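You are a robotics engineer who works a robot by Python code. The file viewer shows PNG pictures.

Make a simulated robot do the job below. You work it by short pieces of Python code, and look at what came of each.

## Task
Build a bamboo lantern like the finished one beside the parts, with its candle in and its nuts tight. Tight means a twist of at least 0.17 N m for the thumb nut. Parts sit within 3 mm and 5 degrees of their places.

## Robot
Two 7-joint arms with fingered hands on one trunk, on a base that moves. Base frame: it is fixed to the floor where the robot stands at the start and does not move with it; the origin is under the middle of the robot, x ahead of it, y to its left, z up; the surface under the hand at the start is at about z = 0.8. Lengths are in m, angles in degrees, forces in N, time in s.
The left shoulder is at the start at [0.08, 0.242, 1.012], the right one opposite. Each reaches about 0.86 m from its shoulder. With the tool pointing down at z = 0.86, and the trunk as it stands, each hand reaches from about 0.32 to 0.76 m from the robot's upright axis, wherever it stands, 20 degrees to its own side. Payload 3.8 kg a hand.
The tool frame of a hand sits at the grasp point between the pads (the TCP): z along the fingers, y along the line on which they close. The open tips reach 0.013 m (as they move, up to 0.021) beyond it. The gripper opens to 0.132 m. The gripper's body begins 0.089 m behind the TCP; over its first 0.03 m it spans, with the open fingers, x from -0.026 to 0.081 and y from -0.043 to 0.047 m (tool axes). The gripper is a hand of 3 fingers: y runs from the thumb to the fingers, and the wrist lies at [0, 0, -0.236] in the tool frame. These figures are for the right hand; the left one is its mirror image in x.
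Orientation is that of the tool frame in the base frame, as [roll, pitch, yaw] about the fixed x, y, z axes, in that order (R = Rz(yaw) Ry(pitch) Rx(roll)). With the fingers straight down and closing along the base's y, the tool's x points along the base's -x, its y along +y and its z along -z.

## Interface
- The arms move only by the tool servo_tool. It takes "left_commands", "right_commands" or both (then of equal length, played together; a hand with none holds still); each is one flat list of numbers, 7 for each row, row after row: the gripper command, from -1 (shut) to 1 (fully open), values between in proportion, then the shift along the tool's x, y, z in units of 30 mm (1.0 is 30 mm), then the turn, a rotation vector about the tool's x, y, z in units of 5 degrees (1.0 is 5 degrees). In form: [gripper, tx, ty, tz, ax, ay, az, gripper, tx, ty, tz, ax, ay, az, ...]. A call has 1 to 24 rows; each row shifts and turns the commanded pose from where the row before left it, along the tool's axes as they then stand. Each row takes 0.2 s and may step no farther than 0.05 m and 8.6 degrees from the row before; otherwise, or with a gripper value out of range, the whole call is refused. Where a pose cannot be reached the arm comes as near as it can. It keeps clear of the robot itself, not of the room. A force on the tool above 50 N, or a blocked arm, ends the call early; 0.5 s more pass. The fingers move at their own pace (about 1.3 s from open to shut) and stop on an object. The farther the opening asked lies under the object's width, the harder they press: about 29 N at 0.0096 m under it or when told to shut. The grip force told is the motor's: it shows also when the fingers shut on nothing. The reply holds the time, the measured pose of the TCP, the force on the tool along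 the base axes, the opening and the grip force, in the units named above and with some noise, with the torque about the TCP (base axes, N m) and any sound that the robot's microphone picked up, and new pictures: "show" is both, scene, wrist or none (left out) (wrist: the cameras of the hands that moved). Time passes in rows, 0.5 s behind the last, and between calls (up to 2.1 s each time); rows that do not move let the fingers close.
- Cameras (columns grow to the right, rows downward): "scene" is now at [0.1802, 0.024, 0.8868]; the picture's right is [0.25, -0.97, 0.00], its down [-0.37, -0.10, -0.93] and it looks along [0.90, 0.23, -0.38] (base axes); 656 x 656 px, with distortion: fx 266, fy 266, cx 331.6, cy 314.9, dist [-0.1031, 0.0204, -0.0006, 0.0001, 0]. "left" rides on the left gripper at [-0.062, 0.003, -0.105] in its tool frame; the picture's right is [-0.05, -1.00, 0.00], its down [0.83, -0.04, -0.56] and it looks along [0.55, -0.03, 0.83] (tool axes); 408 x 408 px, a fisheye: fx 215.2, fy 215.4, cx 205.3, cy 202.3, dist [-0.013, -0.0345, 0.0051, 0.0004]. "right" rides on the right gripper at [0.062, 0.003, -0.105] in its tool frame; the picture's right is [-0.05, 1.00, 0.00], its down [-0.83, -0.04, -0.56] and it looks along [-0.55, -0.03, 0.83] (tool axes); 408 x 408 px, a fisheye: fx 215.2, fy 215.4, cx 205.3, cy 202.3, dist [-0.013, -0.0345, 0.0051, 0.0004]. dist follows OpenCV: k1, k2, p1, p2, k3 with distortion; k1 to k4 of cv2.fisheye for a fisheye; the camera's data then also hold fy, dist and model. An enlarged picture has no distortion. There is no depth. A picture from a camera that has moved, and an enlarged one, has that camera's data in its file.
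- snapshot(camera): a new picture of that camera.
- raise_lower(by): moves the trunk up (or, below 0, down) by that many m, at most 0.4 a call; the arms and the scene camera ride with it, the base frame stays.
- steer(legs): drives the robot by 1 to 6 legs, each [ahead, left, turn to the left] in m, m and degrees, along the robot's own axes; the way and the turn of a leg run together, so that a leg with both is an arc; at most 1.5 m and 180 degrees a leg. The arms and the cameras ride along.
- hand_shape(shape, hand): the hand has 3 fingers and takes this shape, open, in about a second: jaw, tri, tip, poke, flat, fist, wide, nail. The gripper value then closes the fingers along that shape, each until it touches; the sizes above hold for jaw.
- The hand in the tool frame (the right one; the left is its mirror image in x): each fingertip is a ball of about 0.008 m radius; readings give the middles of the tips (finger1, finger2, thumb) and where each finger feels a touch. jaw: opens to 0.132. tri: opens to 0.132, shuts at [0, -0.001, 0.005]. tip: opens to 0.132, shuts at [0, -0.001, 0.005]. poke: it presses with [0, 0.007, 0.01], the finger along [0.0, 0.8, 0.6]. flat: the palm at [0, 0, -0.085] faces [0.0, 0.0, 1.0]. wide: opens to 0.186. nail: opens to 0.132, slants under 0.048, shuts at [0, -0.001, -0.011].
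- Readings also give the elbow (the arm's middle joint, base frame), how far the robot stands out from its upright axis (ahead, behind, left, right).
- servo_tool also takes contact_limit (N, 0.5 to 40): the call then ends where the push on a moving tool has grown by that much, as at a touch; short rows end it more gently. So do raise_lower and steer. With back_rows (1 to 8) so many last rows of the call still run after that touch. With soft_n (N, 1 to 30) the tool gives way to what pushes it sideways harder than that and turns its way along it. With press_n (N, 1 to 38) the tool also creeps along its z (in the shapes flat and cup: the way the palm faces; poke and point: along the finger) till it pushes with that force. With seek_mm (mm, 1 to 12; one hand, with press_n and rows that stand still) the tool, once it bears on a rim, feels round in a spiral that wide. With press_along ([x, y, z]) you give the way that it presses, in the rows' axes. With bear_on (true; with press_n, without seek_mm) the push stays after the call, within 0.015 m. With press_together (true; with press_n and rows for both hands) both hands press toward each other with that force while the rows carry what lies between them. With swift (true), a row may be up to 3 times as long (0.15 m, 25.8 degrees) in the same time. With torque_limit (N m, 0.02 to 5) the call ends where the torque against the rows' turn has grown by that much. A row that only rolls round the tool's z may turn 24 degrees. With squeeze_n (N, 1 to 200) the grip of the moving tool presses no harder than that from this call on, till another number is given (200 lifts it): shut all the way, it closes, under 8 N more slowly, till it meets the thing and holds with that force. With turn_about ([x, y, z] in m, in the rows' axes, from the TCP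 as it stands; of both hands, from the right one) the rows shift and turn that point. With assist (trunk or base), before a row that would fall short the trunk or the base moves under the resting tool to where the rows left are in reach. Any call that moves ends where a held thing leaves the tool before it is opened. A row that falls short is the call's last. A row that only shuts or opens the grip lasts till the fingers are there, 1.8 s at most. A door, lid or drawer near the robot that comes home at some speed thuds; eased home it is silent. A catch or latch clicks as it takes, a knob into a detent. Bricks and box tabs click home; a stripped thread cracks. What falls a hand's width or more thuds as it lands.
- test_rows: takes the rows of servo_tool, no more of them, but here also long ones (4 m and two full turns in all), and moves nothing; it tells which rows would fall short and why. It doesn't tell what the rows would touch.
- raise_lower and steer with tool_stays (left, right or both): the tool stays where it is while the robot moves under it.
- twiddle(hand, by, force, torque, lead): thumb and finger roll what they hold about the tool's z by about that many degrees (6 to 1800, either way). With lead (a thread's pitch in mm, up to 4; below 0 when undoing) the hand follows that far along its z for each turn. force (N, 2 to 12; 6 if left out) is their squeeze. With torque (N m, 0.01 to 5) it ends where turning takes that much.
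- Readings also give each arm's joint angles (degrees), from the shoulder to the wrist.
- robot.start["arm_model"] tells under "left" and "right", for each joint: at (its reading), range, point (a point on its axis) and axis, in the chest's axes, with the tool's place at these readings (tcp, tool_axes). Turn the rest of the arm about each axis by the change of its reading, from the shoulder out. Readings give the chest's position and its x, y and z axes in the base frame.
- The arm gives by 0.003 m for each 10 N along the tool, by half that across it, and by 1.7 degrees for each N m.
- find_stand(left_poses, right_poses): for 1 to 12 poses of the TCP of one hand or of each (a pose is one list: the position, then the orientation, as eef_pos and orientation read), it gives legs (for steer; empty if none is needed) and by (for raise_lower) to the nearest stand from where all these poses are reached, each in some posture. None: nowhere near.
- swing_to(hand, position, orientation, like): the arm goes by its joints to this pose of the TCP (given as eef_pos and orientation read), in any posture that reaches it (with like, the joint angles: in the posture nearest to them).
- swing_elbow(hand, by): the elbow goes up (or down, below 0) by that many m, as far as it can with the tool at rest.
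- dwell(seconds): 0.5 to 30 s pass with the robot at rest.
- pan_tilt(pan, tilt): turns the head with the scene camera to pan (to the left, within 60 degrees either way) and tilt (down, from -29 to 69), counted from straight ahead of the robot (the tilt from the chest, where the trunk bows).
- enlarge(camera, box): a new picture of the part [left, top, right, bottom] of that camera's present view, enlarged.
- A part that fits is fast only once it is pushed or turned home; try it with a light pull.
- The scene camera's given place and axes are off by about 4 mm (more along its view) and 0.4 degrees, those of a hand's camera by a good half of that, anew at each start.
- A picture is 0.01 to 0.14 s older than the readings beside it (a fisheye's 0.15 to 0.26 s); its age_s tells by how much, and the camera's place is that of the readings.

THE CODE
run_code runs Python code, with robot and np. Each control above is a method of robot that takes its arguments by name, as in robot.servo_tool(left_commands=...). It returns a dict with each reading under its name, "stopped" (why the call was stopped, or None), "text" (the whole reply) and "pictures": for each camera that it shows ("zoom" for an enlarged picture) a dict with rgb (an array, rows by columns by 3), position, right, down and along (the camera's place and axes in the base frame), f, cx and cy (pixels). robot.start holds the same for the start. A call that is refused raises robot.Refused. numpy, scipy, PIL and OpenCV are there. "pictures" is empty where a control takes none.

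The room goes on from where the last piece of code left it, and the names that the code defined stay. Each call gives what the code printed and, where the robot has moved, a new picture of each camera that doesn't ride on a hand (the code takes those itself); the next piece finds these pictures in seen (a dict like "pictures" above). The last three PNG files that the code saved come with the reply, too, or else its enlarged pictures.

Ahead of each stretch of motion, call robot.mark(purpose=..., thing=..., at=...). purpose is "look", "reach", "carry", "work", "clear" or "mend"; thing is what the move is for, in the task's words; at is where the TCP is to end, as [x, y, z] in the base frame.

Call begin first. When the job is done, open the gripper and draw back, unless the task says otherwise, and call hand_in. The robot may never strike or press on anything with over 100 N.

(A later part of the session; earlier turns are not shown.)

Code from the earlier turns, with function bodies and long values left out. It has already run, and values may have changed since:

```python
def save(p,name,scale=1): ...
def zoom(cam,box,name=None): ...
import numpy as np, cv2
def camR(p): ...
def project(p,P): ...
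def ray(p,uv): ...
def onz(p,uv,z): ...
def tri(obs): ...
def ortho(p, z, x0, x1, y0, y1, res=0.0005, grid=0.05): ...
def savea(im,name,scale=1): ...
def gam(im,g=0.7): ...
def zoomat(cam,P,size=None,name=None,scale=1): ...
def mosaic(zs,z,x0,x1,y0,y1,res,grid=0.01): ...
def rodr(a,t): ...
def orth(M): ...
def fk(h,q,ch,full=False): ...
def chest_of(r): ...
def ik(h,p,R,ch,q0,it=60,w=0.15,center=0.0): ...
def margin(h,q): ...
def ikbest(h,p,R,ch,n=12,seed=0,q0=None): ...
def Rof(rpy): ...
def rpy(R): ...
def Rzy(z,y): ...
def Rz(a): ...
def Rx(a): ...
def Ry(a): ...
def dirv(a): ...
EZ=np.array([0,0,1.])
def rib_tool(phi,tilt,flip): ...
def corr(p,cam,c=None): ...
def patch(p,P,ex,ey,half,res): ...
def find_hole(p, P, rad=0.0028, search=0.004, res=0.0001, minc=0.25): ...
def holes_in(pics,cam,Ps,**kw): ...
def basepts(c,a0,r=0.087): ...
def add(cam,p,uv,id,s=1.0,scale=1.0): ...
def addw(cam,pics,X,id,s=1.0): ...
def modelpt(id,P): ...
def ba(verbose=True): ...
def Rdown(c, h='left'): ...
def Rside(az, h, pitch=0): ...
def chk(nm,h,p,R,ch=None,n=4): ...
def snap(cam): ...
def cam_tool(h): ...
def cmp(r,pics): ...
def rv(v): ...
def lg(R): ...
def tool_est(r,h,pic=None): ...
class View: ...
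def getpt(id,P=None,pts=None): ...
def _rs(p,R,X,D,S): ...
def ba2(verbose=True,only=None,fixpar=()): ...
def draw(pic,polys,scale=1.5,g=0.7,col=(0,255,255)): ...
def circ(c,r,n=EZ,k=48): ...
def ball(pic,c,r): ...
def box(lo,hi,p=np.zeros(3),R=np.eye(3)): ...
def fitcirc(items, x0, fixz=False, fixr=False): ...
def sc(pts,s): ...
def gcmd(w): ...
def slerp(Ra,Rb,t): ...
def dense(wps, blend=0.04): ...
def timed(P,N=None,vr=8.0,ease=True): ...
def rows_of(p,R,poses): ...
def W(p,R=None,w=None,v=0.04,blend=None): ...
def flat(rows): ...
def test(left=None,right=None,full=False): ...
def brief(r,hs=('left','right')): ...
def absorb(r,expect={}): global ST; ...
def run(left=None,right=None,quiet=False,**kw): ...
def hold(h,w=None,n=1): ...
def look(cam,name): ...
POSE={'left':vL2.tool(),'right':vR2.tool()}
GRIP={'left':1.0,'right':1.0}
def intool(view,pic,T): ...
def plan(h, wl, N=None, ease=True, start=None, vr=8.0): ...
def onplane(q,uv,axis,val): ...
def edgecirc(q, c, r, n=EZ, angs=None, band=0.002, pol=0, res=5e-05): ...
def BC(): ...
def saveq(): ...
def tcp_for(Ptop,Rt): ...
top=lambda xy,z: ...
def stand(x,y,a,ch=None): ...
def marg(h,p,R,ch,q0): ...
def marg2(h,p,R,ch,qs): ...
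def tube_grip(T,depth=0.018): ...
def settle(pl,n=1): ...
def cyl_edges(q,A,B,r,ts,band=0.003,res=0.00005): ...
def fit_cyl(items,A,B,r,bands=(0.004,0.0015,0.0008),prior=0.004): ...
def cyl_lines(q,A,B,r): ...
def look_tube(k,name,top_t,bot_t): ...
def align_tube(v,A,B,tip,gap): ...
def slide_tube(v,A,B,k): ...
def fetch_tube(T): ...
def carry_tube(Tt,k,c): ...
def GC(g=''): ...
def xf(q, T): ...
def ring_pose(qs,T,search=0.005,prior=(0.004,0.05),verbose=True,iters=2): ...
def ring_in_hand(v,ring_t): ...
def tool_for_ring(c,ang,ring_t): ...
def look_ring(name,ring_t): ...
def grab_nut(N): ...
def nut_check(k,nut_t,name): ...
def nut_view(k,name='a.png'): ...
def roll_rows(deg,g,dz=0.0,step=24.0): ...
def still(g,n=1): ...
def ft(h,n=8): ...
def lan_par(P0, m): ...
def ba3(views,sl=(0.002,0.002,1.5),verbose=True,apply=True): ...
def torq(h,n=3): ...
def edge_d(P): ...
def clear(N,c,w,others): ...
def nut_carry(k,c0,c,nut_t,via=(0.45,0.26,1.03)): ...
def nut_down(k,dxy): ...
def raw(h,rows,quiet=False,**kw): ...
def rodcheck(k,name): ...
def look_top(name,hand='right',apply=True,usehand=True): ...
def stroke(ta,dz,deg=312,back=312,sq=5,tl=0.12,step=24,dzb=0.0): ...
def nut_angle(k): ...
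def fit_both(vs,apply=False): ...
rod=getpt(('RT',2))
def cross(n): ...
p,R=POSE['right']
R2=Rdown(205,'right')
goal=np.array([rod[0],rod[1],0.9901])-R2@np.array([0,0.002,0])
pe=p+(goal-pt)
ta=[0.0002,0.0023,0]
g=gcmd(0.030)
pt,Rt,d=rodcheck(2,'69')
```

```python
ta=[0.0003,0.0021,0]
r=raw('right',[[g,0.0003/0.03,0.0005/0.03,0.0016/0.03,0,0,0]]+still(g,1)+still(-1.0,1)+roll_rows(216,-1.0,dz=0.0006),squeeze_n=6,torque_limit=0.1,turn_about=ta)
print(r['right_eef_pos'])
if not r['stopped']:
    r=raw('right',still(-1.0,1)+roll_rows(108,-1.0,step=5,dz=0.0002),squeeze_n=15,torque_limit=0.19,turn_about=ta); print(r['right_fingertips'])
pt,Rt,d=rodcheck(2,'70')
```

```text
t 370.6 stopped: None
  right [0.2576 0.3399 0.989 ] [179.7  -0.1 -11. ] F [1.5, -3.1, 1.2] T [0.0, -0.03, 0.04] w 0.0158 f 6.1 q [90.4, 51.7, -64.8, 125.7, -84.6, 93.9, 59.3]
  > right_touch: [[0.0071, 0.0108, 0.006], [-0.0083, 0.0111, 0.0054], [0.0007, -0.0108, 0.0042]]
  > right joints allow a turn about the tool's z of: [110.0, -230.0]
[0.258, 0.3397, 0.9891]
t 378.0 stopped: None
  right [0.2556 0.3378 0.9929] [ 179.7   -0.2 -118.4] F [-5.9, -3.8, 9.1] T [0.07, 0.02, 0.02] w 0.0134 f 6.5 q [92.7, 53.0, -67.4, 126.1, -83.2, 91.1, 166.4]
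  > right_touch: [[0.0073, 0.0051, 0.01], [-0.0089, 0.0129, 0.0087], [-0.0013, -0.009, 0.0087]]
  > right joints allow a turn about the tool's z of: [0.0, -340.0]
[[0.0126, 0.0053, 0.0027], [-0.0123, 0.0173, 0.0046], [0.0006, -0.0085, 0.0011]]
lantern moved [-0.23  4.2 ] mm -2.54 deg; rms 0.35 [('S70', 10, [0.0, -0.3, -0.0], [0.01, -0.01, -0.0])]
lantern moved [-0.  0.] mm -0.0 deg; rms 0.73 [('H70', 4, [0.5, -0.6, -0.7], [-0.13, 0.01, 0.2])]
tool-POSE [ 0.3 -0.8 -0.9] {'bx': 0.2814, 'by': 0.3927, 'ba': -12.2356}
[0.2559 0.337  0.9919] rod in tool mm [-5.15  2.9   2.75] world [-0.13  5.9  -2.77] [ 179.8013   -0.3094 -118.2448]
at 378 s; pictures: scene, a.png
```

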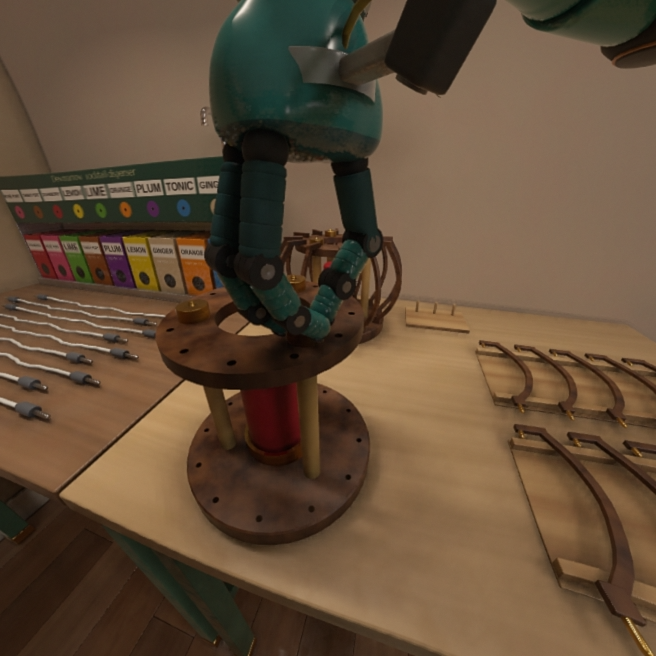

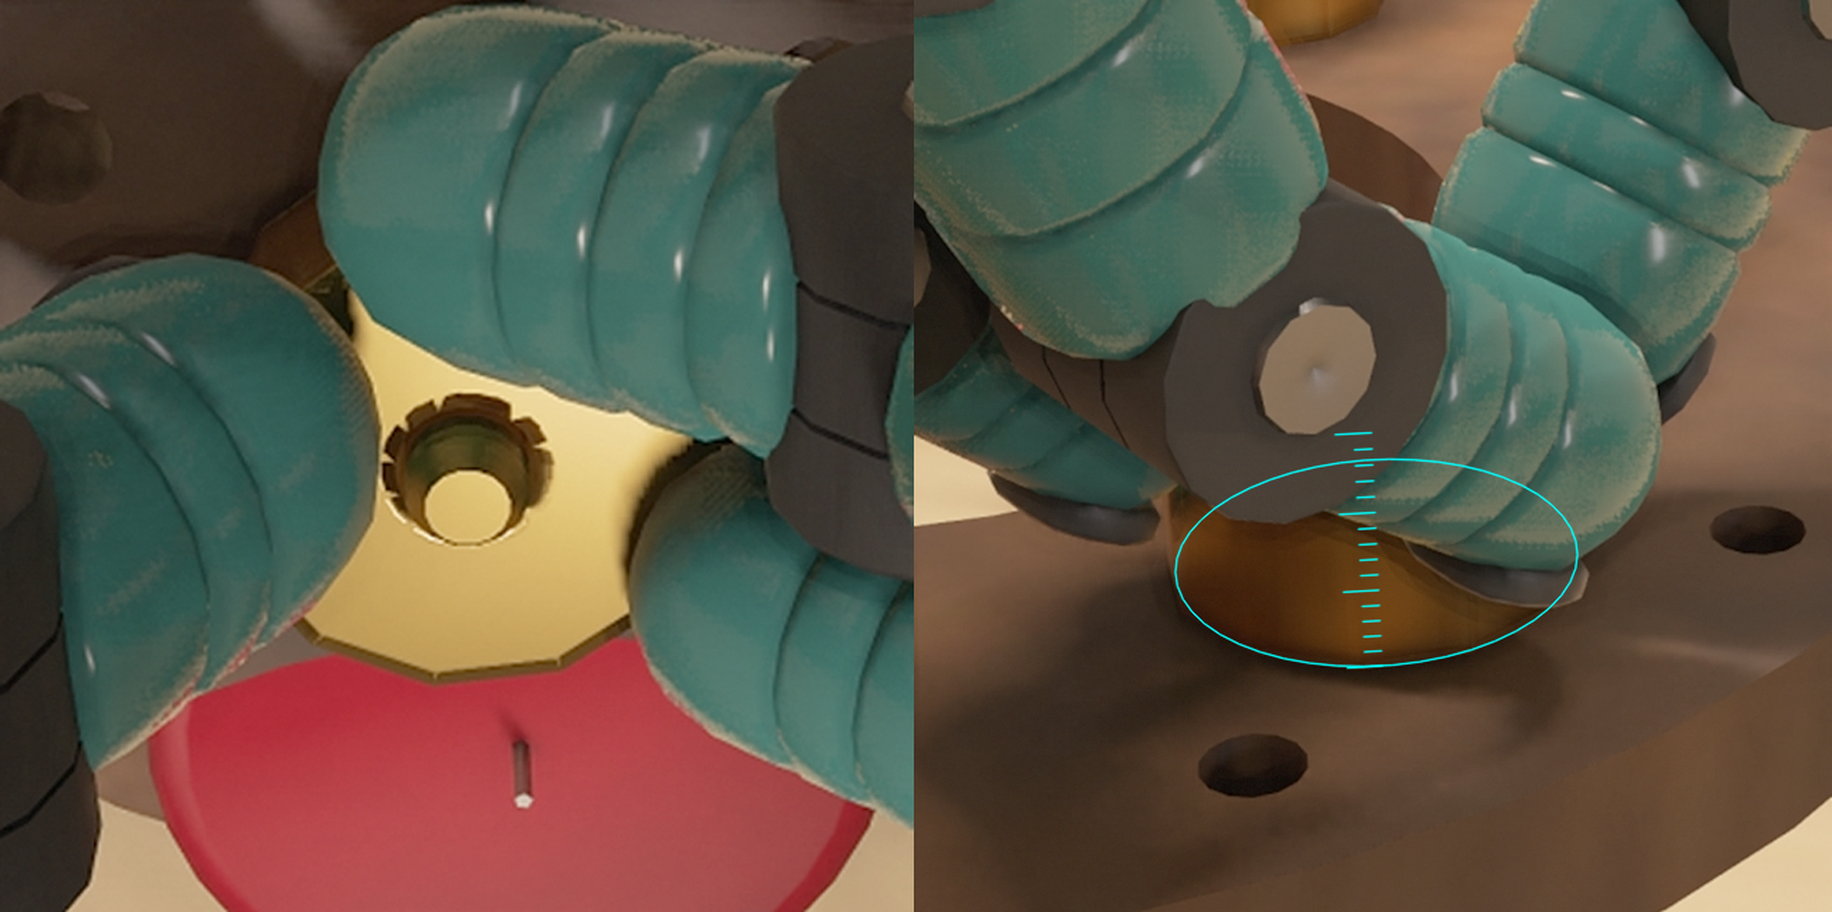

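```python
robot.mark(purpose='mend',thing='thumb nut',at=[0.256,0.343,0.988])
g=gcmd(0.038)
r=raw('right',[[g,0,0,-0.0025/0.03,0,0,0],[g,-0.001/0.03,0.002/0.03,-0.0025/0.03,0,0,0]]+still(g,2)); absorb(r,{'right':None})
v,vs=look_top('71'); fit_both(vs,apply=True); pt,Rt=v.tool(); rod=getpt(('RT',2)); print(pt,rod,Rt.T@(rod-pt))
def Rnut(c,th=3.5): return Rdown(c,'right')@Rx(-th)
print(Rnut(0)@np.array([0,-0.018,0]))
nut_view(2)
```

```text
t 379.3 stopped: None
  right [0.2579 0.3389 0.9934] [ 179.9   -0.2 -118.7] F [-0.4, 0.0, 0.3] T [0.0, 0.01, 0.0] w 0.0397 f 0.0 q [92.9, 53.0, -67.3, 125.9, -83.1, 91.3, 166.5]
  > left_mean force: [-0.01, 0.44, 0.11]
  > right_mean force: [-0.08, -1.39, -0.14]
  > right joints allow a turn about the tool's z of: [0.0, -340.0]
lantern moved [0.21 0.8 ] mm -0.06 deg; rms 0.26 [('S71', 14, [-0.0, -0.1, 0.0], [0.03, 0.02, -0.0])]
lantern moved [ 0. -0.] mm -0.0 deg; rms 0.13 [('H71', 3, [-0.4, 0.2, 0.1], [-0.01, -0.01, 0.02])]
tool-POSE [-0.1  0.3 -0.1] {'bx': 0.2816, 'by': 0.3935, 'ba': -12.2939}
{'bx': 0.2817, 'by': 0.3935, 'ba': -12.2636, 'gx1': 0.2822, 'gy1': 0.3937, 'gz1': 0.9746, 'ga1': -11.8923} ring-base 0.41 0.28 151.91 0.37 rms 0.20 14
[(('B', 0), 0.1), (('B', 3), 0.1), (('B', 4), 0.0), (('B', 5), 0.3), (('B', 6), 0.1), (('B', 9), 0.5), (('B', 10), 0.3), (('B', 11), 0.2), (('G', 0), 0.5), (('G', 3), 0.8), (('G', 6), 0.3), (('G', 7), 0.1), (('G', 8), 0.5), (('G', 9), 0.4)]
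[0.2578 0.3393 0.9933] [0.2561 0.3437 0.9892] [-0.0031  0.0036  0.0042]
[ 0.      0.018  -0.0011]
at 379 s; pictures: scene, a.png
```

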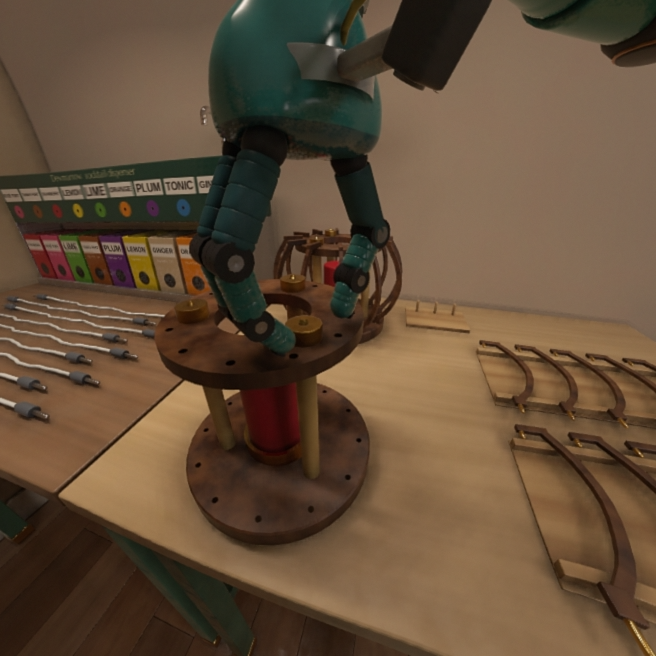

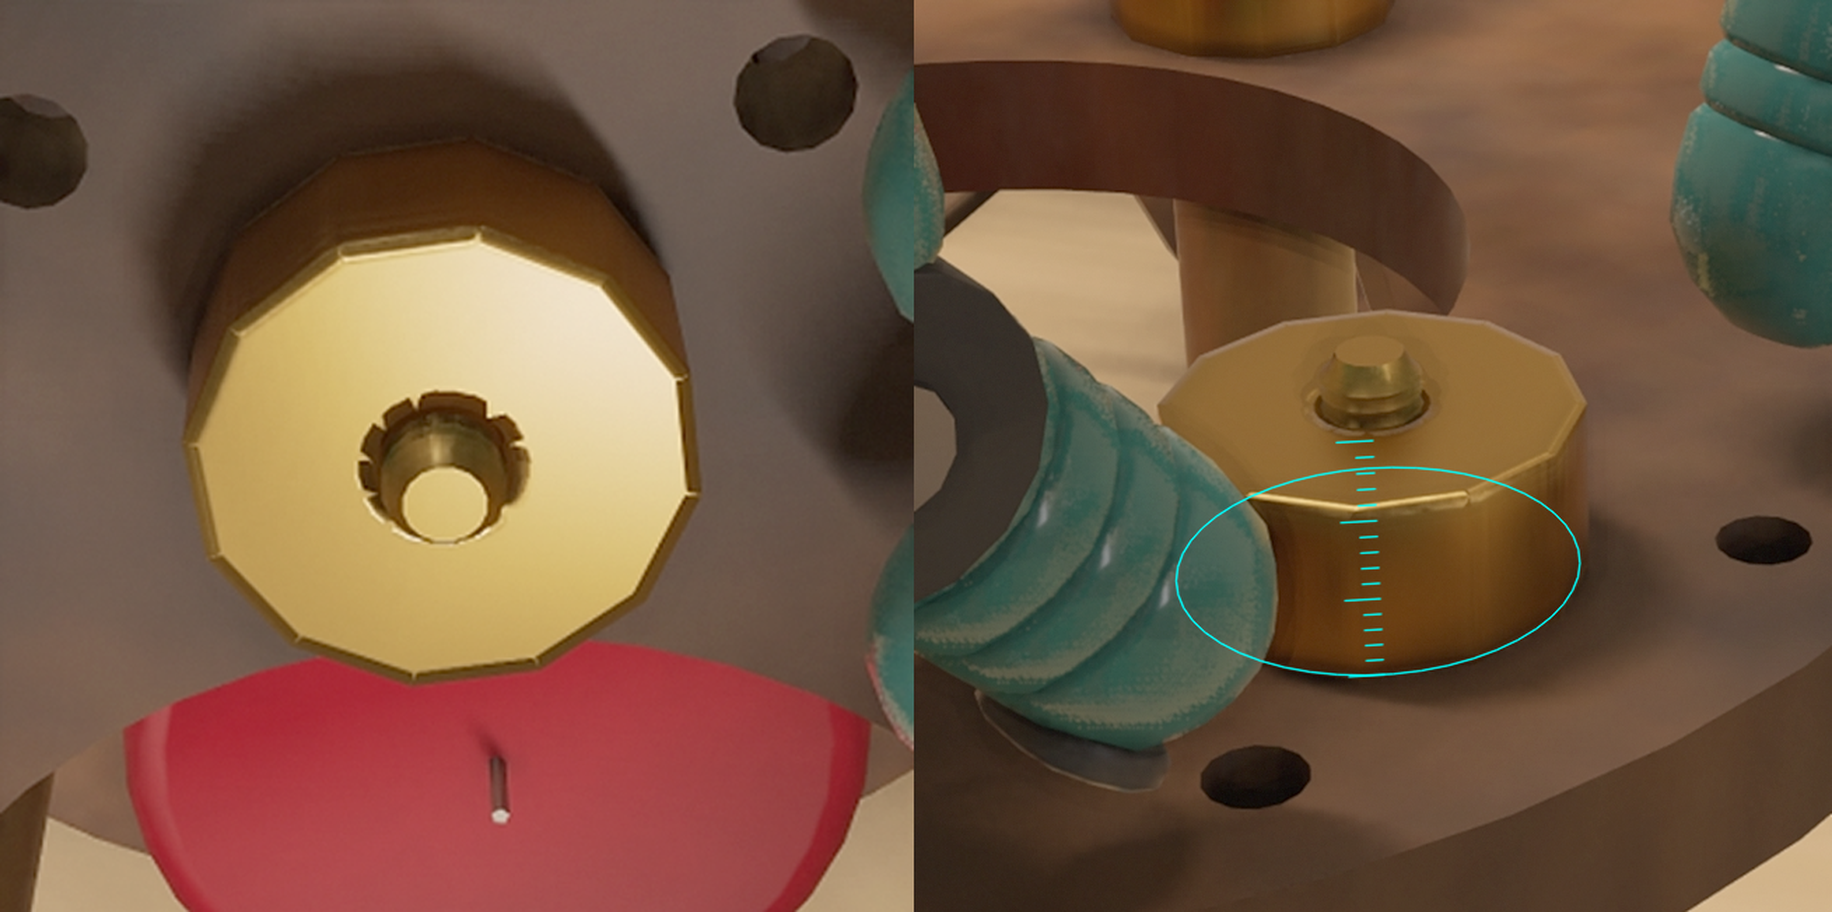

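```python
R2=Rnut(-2); goal=np.array([rod[0],rod[1],0.9835])-R2@np.array([0,0.0008,0.0045]); print(goal)
p,R=POSE['right']
pl=settle(plan('right',[W(goal+0.004*EZ,R2,w=0.034,v=0.02)]),3)
r=run(right=pl)
pt,Rt,d=rodcheck(2,'72'); print('goal-pt',((goal-pt)*1000).round(1))
```

```text
[0.2561 0.3448 0.9879]
t 383.4 stopped: None
  right [0.2565 0.3449 0.9921] [176.4  -0.2  -2.3] F [0.8, -0.6, -0.3] T [-0.04, -0.01, 0.01] w 0.0346 f 0.1 q [90.4, 48.4, -64.1, 121.6, -82.9, 97.7, 49.9]
  > left_mean force: [-0.04, 0.01, -0.21]
  > right_mean force: [-0.34, 0.11, -0.23]
  > right joints allow a turn about the tool's z of: [120.0, -220.0]
lantern moved [-0.07  0.11] mm 0.0 deg; rms 0.16 [('S72', 14, [0.0, -0.0, -0.0], [0.01, -0.01, -0.0])]
lantern moved [ 0. -0.] mm -0.0 deg; rms 0.33 [('H72', 5, [-1.0, 0.1, -0.0], [0.03, -0.02, 0.1])]
tool-POSE [ 0.4  0.5 -0.1] {'bx': 0.2817, 'by': 0.3936, 'ba': -12.2612}
[0.2569 0.3454 0.992 ] rod in tool mm [-0.85  1.43  2.97] world [-0.9  -1.58 -2.87] [176.3014  -0.3044  -2.3144]
goal-pt [-0.8 -0.6 -4.1]
at 383 s; pictures: scene, a.png
```

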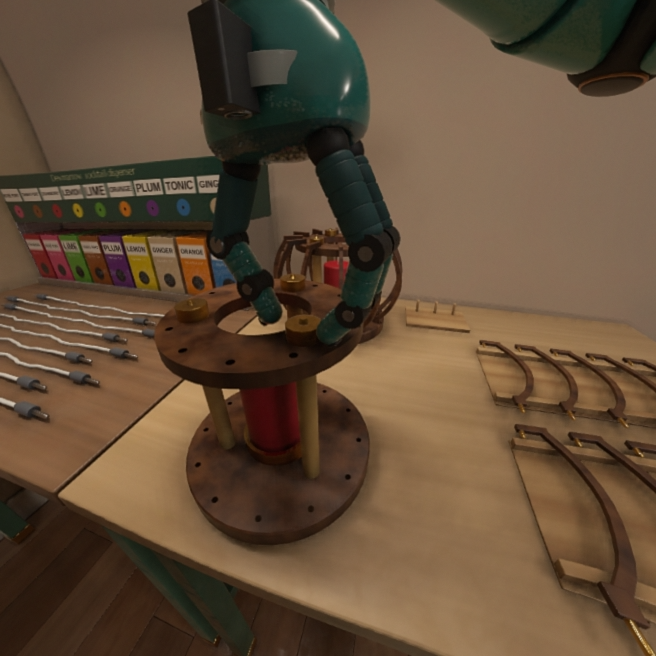

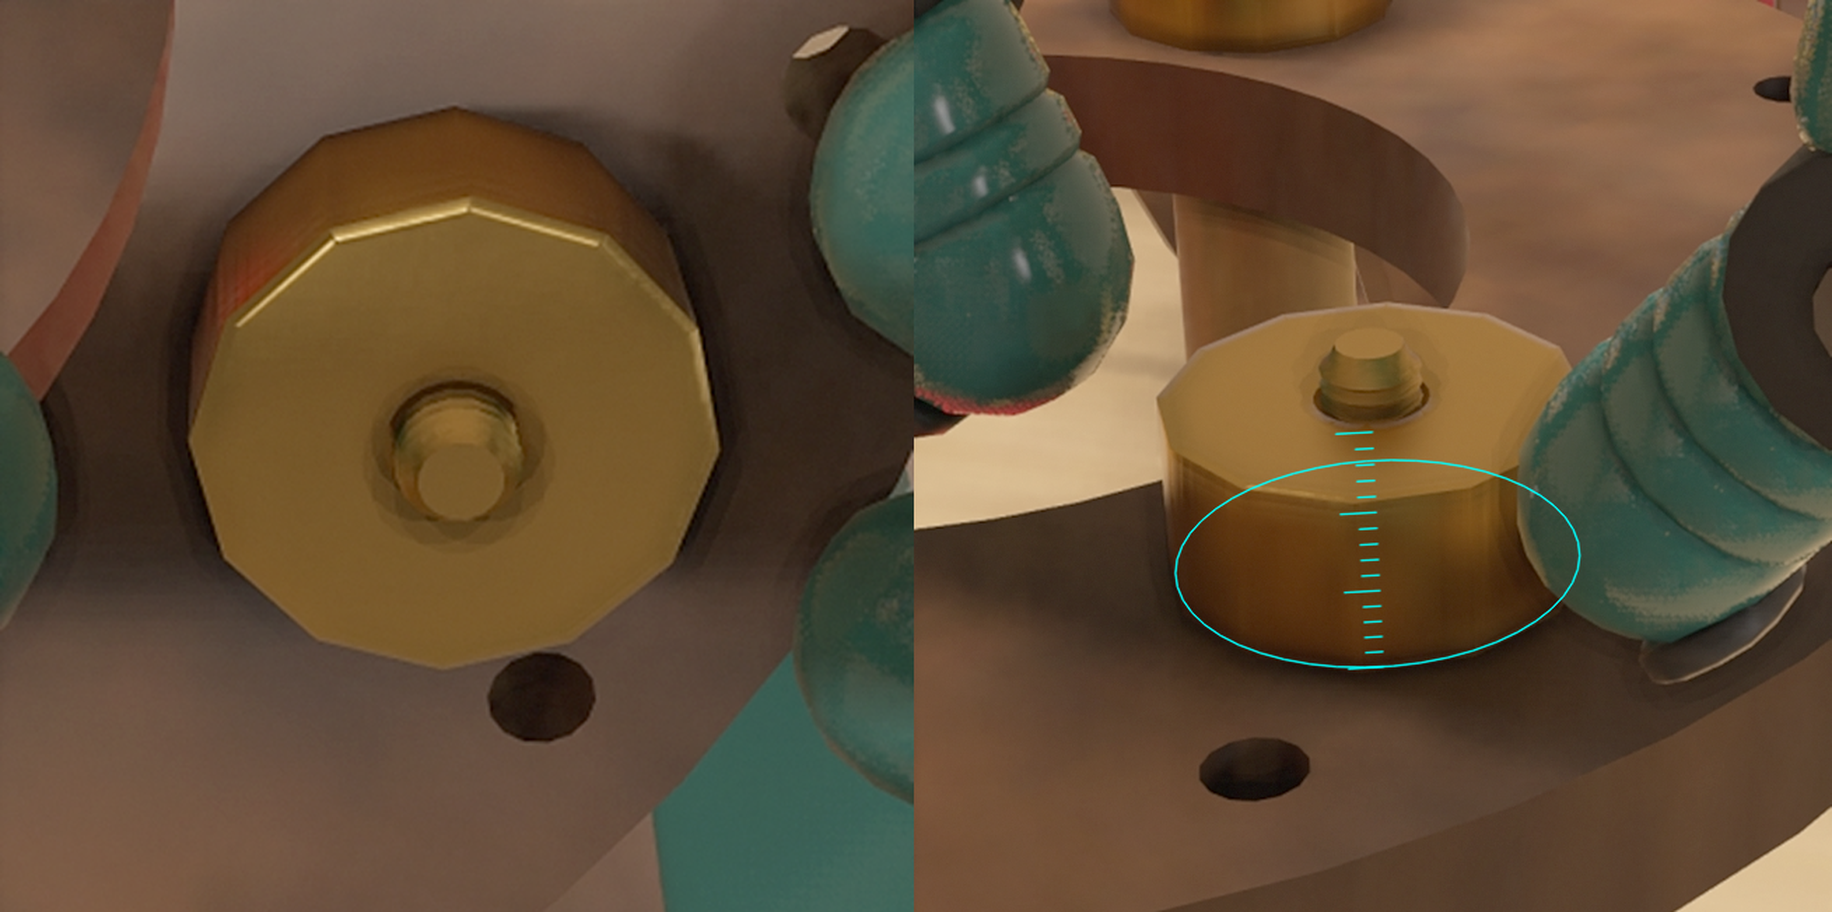

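```python
p,R=POSE['right']; pe=p+(goal-pt); g=gcmd(0.029)
r=run(right=[(p+0.6*(pe-p),R2,g),(pe,R2,g),(pe,R2,g)],contact_limit=3)
r=raw('right',still(-1.0,3),squeeze_n=16); print(r['right_fingertips'])
pt,Rt,d=rodcheck(2,'73'); print('goal-pt',((goal-pt)*1000).round(1))
```

```text
t 384.4 stopped: None
  right [0.256  0.3442 0.9879] [176.4  -0.2  -1.9] F [-0.9, 0.0, 0.5] T [0.01, 0.01, 0.02] w 0.0286 f 0.0 q [90.0, 48.3, -64.4, 122.0, -83.5, 97.4, 49.7]
  > right joints allow a turn about the tool's z of: [120.0, -220.0]
t 386.1 stopped: None
  right [0.2556 0.3443 0.9882] [176.6   0.   -2.2] F [-0.3, -1.6, 2.4] T [-0.04, -0.01, -0.01] w 0.0117 f 16.3 q [89.8, 48.5, -64.1, 122.2, -83.4, 97.0, 49.9]
  > left_mean force: [0.06, -0.05, 0.0]
  > right_mean force: [0.11, -0.44, 2.41]
  > right_touch: [[0.0079, 0.0086, 0.0114], [-0.0084, 0.0026, 0.0114], [0.0018, -0.0139, 0.0038]]
  > right joints allow a turn about the tool's z of: [120.0, -220.0]
[[0.0118, 0.01, 0.006], [-0.0118, 0.0036, 0.0032], [0.0003, -0.0194, 0.0035]]
lantern moved [0.76 2.34] mm 1.96 deg; rms 0.26 [('S73', 13, [-0.0, -0.1, 0.0], [0.01, 0.0, -0.0])]
lantern moved [ 0. -0.] mm -0.0 deg; rms 1.33 [('H73', 5, [-0.1, 0.0, -0.1], [-0.11, -0.17, 0.36])]
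tool-POSE [-0.1 -0.1  0.3] {'bx': 0.2824, 'by': 0.3959, 'ba': -10.3044}
[0.2555 0.3442 0.9885] rod in tool mm [ 2.95 -1.15 -0.74] world [2.98 1.09 0.67] [176.5974  -0.0159  -1.8447]
goal-pt [ 0.6  0.6 -0.5]
at 386 s; pictures: scene, a.png
```

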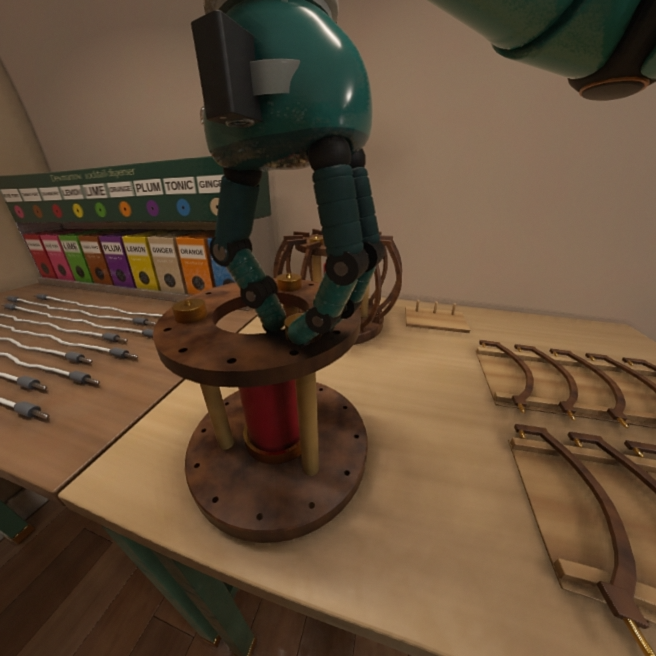

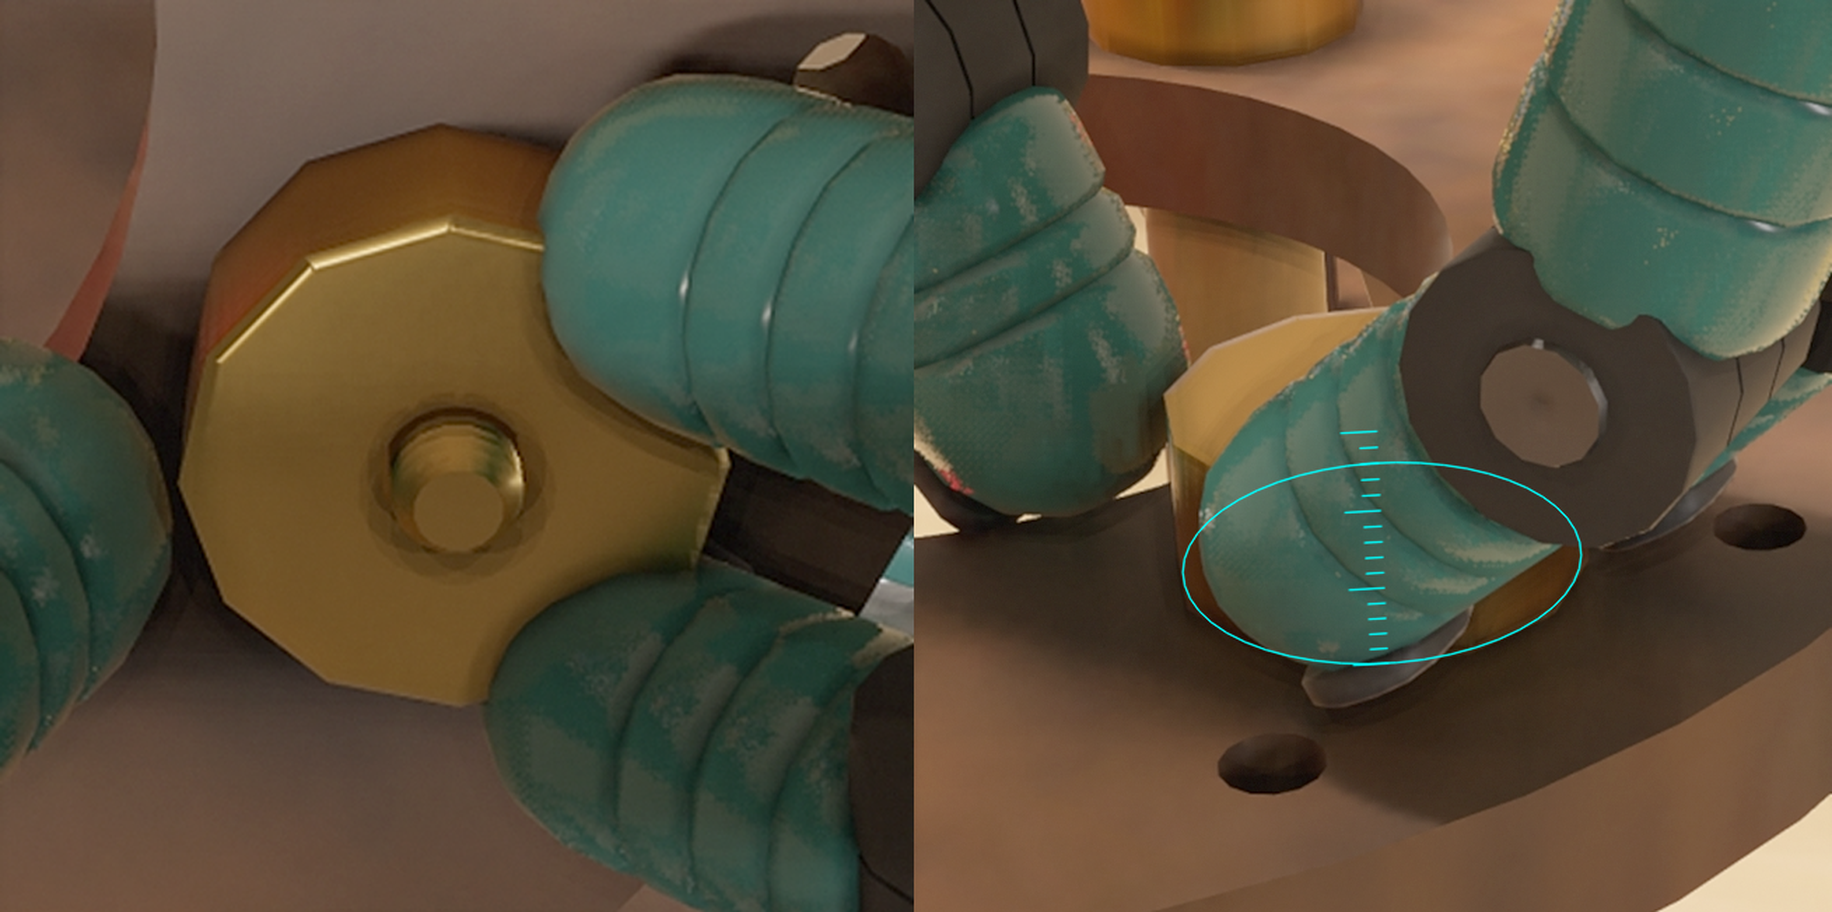

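```python
r=robot.dwell(seconds=0.5); absorb(r); brief(r,('right',)); print(r['right_fingertips'])
v,vs=look_top('74'); P=getpt(('RT',2))*[1,1,0]+0.982*EZ; pt,Rt=v.tool(); T=pt+Rt@np.array([0,-0.016,0.008])
savea(np.hstack([gam(v.zoom(T,70)['rgb']).repeat(1,0)[:408],cv2.resize(gam(vs.zoom(T,45)['rgb']),(408,408),interpolation=cv2.INTER_AREA)]),'a.png',2.2)
```

```text
t 386.6 stopped: None
  right [0.2555 0.3442 0.9882] [176.6   0.1  -2.1] F [-2.7, -0.7, 3.2] T [-0.13, -0.03, 0.11] w 0.0102 f 16.1 q [89.8, 48.5, -64.2, 122.0, -83.2, 97.1, 49.5]
  > left_mean force: [-0.23, -0.19, 0.12]
  > right_mean force: [-1.24, -1.24, 3.42]
  > right_touch: [[0.0083, 0.0078, 0.0115], [-0.0086, 0.0007, 0.0121], [0.0016, -0.0143, 0.0026]]
[[0.0118, 0.01, 0.006], [-0.0125, 0.0022, 0.0041], [0.0002, -0.0173, 0.0032]]
lantern moved [0.13 0.26] mm 0.01 deg; rms 0.24 [('S74', 13, [-0.0, -0.0, -0.1], [0.01, -0.01, -0.0])]
lantern moved [ 0. -0.] mm 0.0 deg; rms 0.23 [('H74', 5, [-0.8, 0.2, 0.6], [0.02, -0.0, -0.01])]
tool-POSE [-1.1 -0.1  0.3] {'bx': 0.2826, 'by': 0.3962, 'ba': -10.2916}
at 387 s; pictures: scene, a.png
```

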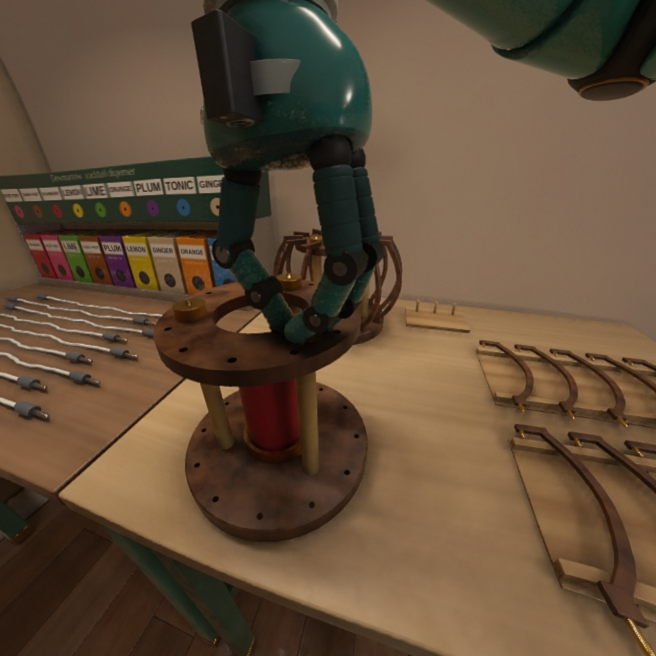

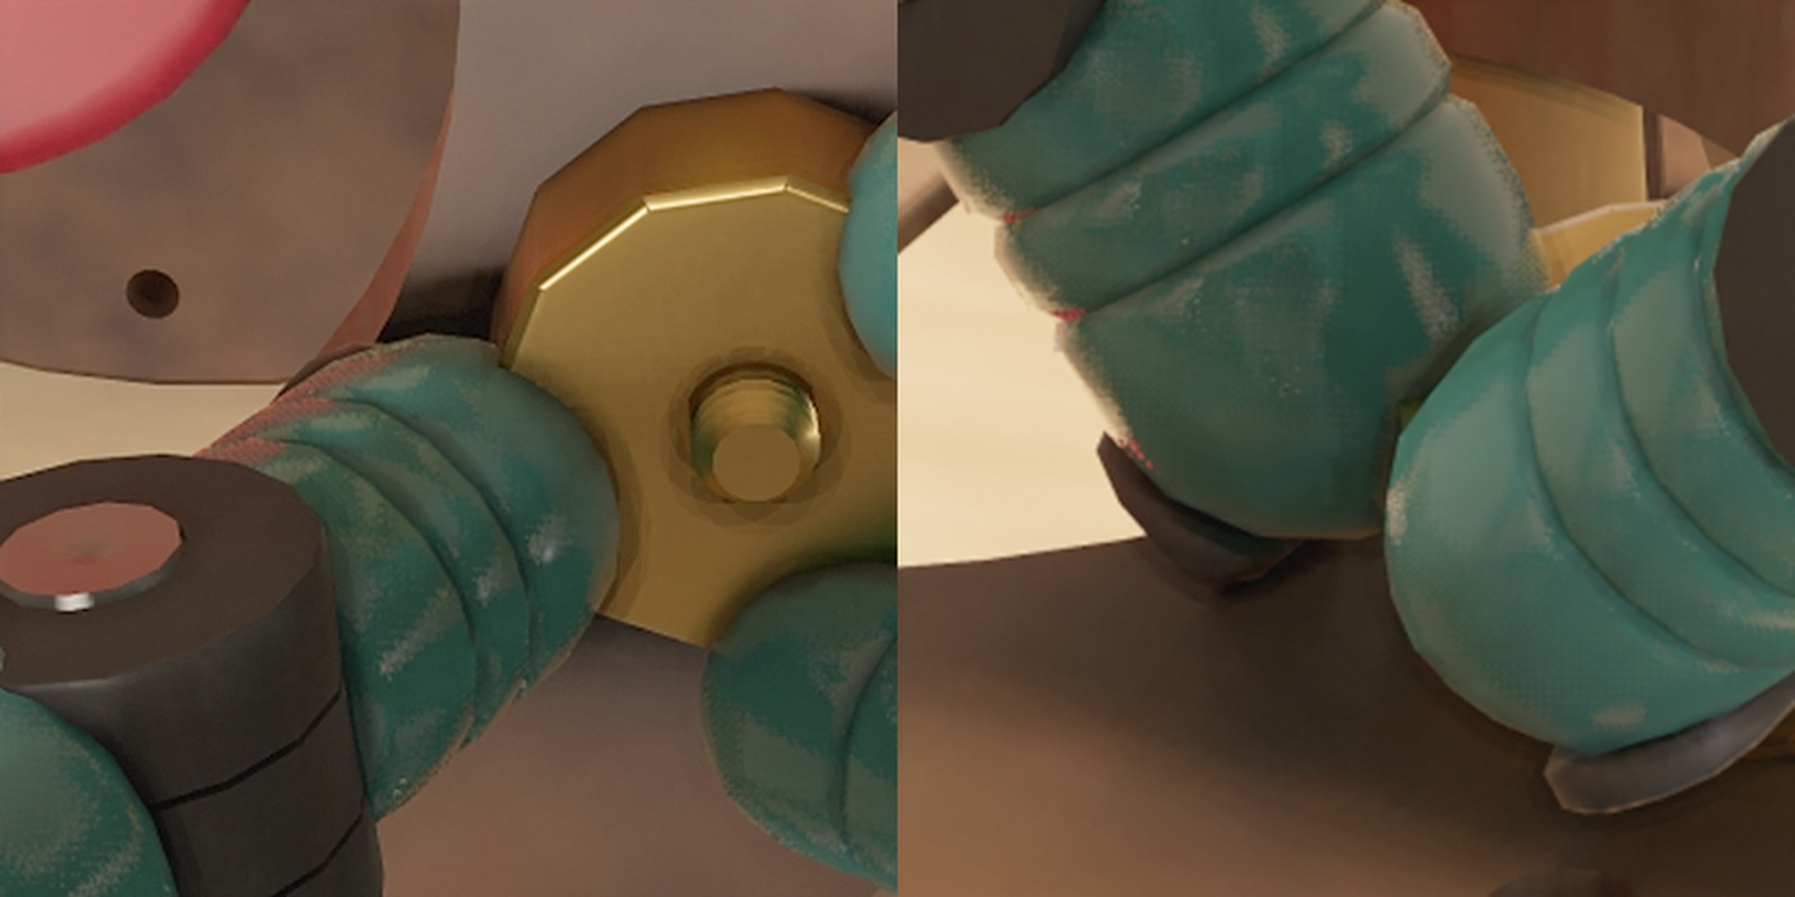

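```python
robot.mark(purpose='work',thing='thumb nut',at=list(pt))
p,R=POSE['right']; rod=getpt(('RT',2)); cr=np.array([rod[0]+0.0003,rod[1],p[2]])
pl=[(cr+Rz(-a)@(p-cr),Rz(-a)@R,-1.0) for a in np.arange(2.5,45.1,2.5)]
r=run(right=pl,torque_limit=0.16); print(r['right_fingertips'])
pt,Rt,d=rodcheck(2,'75')
```

```text
t 387.7 stopped: stopped in row 4 (right hand): the torque grew by the amount asked; the commanded pose is now the measured one
  right [0.2541 0.3436 0.9892] [176.1  -0.1  -5.8] F [-1.7, -0.4, 0.2] T [-0.07, 0.01, 0.1] w 0.0098 f 16.0 q [90.0, 48.2, -64.3, 121.8, -82.9, 97.4, 53.6]
  > right_touch: [[0.0086, 0.0082, 0.0111], [-0.0084, -0.0014, 0.0112], [0.0005, -0.0142, 0.0026]]
  > right joints allow a turn about the tool's z of: [120.0, -220.0]
  > stopped in row 4 (right hand): the torque grew by the amount asked; the commanded pose is now the measured one
[[0.0118, 0.01, 0.006], [-0.0122, 0.0012, 0.0031], [0.0002, -0.0173, 0.0032]]
lantern moved [-0.09  0.03] mm -0.01 deg; rms 0.23 [('S75', 13, [0.0, -0.0, -0.2], [0.01, -0.01, -0.0])]
lantern moved [-0.  0.] mm 0.0 deg; rms 2.18 [('H75', 4, [2.0, -0.2, -0.5], [0.11, 0.15, -0.38])]
tool-POSE [ 1.8 -0.6 -1.2] {'bx': 0.2825, 'by': 0.3962, 'ba': -10.297}
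[0.2559 0.3431 0.988 ] rod in tool mm [ 2.39 -2.68 -1.36] world [2.67 2.49 1.17] [176.161    0.0532  -6.2236]
at 388 s; pictures: scene, a.png
```

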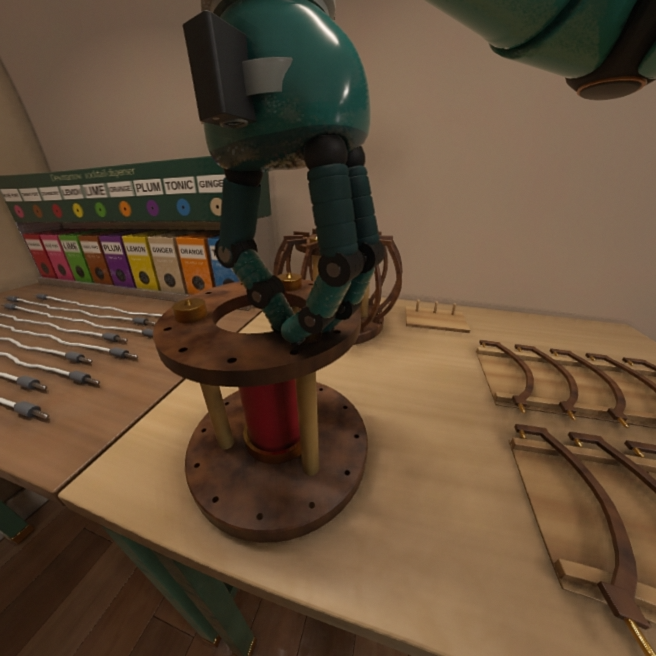

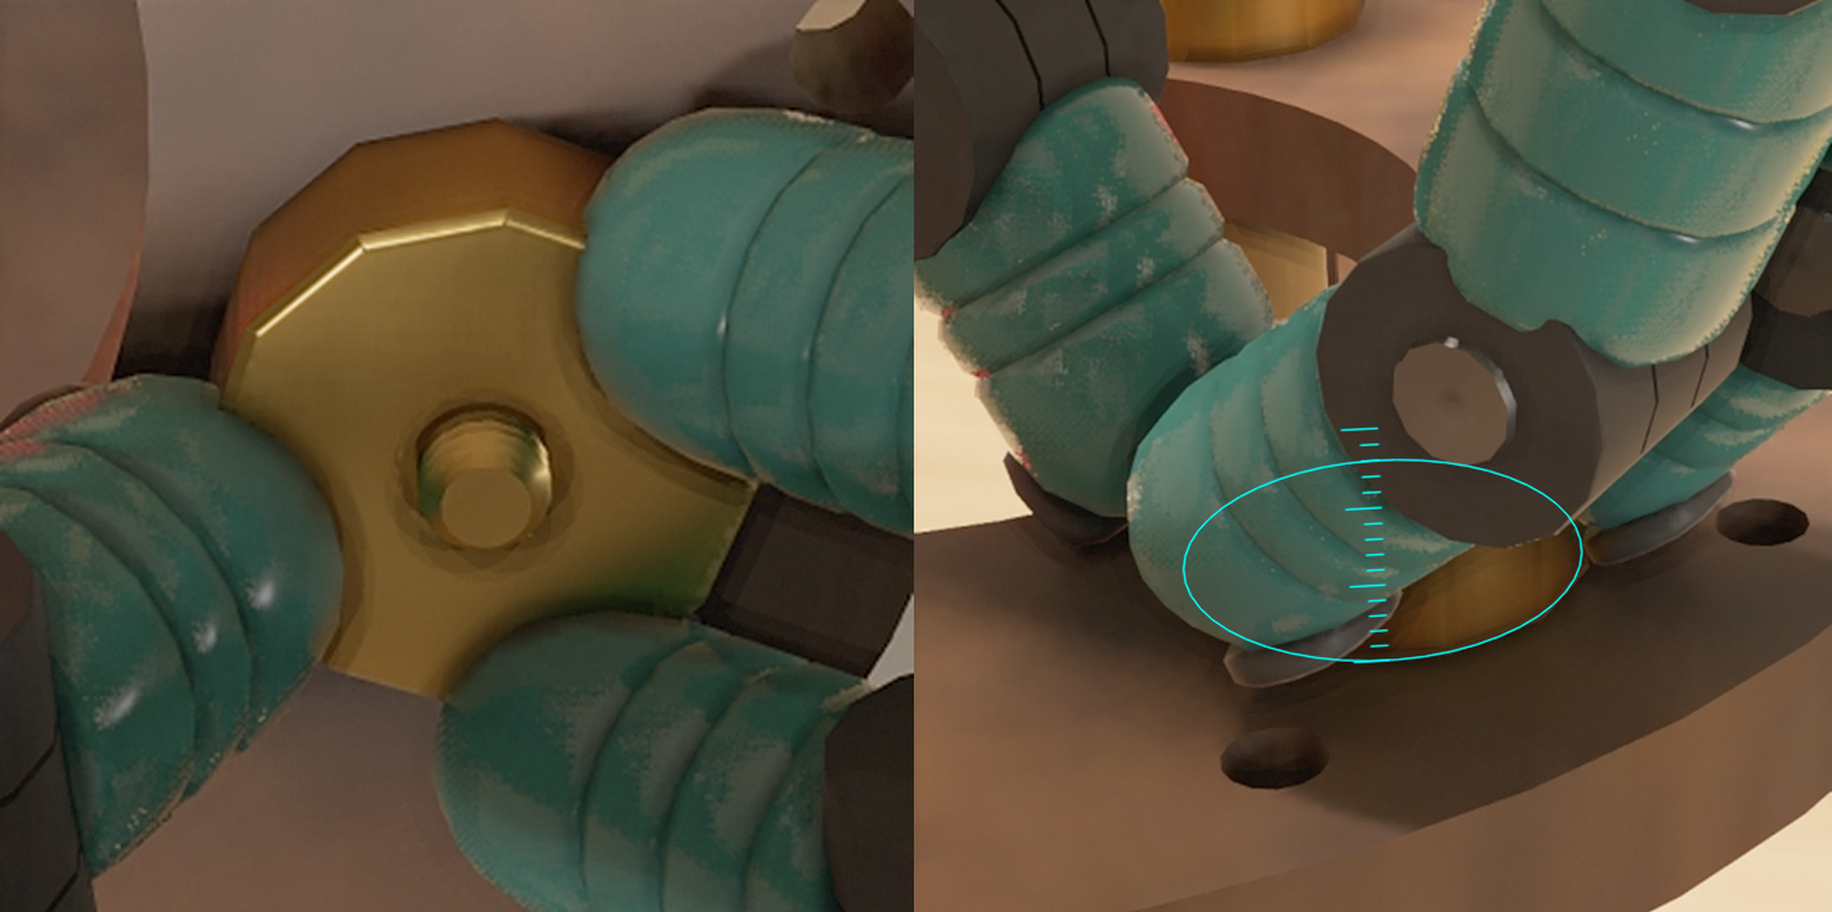

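```python
p,R=POSE['right']; cr=np.array([rod[0],rod[1],p[2]])
pl=[(cr+Rz(-a)@(p-cr),Rz(-a)@R,-1.0) for a in np.arange(1.2,10,1.2)]
r=run(right=pl+[pl[-1]]*2,torque_limit=0.2); print(r['right_fingertips'])
pt,Rt,d=rodcheck(2,'76')
```

```text
t 389.8 stopped: stopped in row 5 (right hand): the torque grew by the amount asked; the commanded pose is now the measured one
  right [0.2539 0.3442 0.9897] [176.   -0.1 -10.4] F [-0.1, 0.3, -0.6] T [-0.11, -0.05, 0.21] w 0.0095 f 15.8 q [90.1, 48.3, -64.3, 121.7, -82.7, 97.1, 57.9]
  > right_touch: [[0.0079, 0.008, 0.0133], [-0.0078, 0.0004, 0.0122], [0.0021, -0.0136, 0.0042]]
  > right joints allow a turn about the tool's z of: [110.0, -230.0]
  > stopped in row 5 (right hand): the torque grew by the amount asked; the commanded pose is now the measured one
[[0.0118, 0.01, 0.006], [-0.0123, 0.0023, 0.0027], [0.0002, -0.0173, 0.0032]]
lantern moved [0.1  0.03] mm -0.02 deg; rms 0.27 [('S76', 14, [-0.0, -0.0, -0.1], [0.01, -0.01, 0.0])]
lantern moved [0. 0.] mm 0.0 deg; rms 0.62 [('H76', 5, [-0.3, -0.1, -0.6], [0.04, 0.05, -0.19])]
tool-POSE [ 0.2 -0.1 -1.4] {'bx': 0.2826, 'by': 0.3962, 'ba': -10.317}
[0.2541 0.3441 0.9883] rod in tool mm [ 4.16 -2.27 -1.02] world [4.52 1.54 0.87] [176.0321  -0.0453 -10.5684]
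at 390 s; pictures: scene, a.png
```

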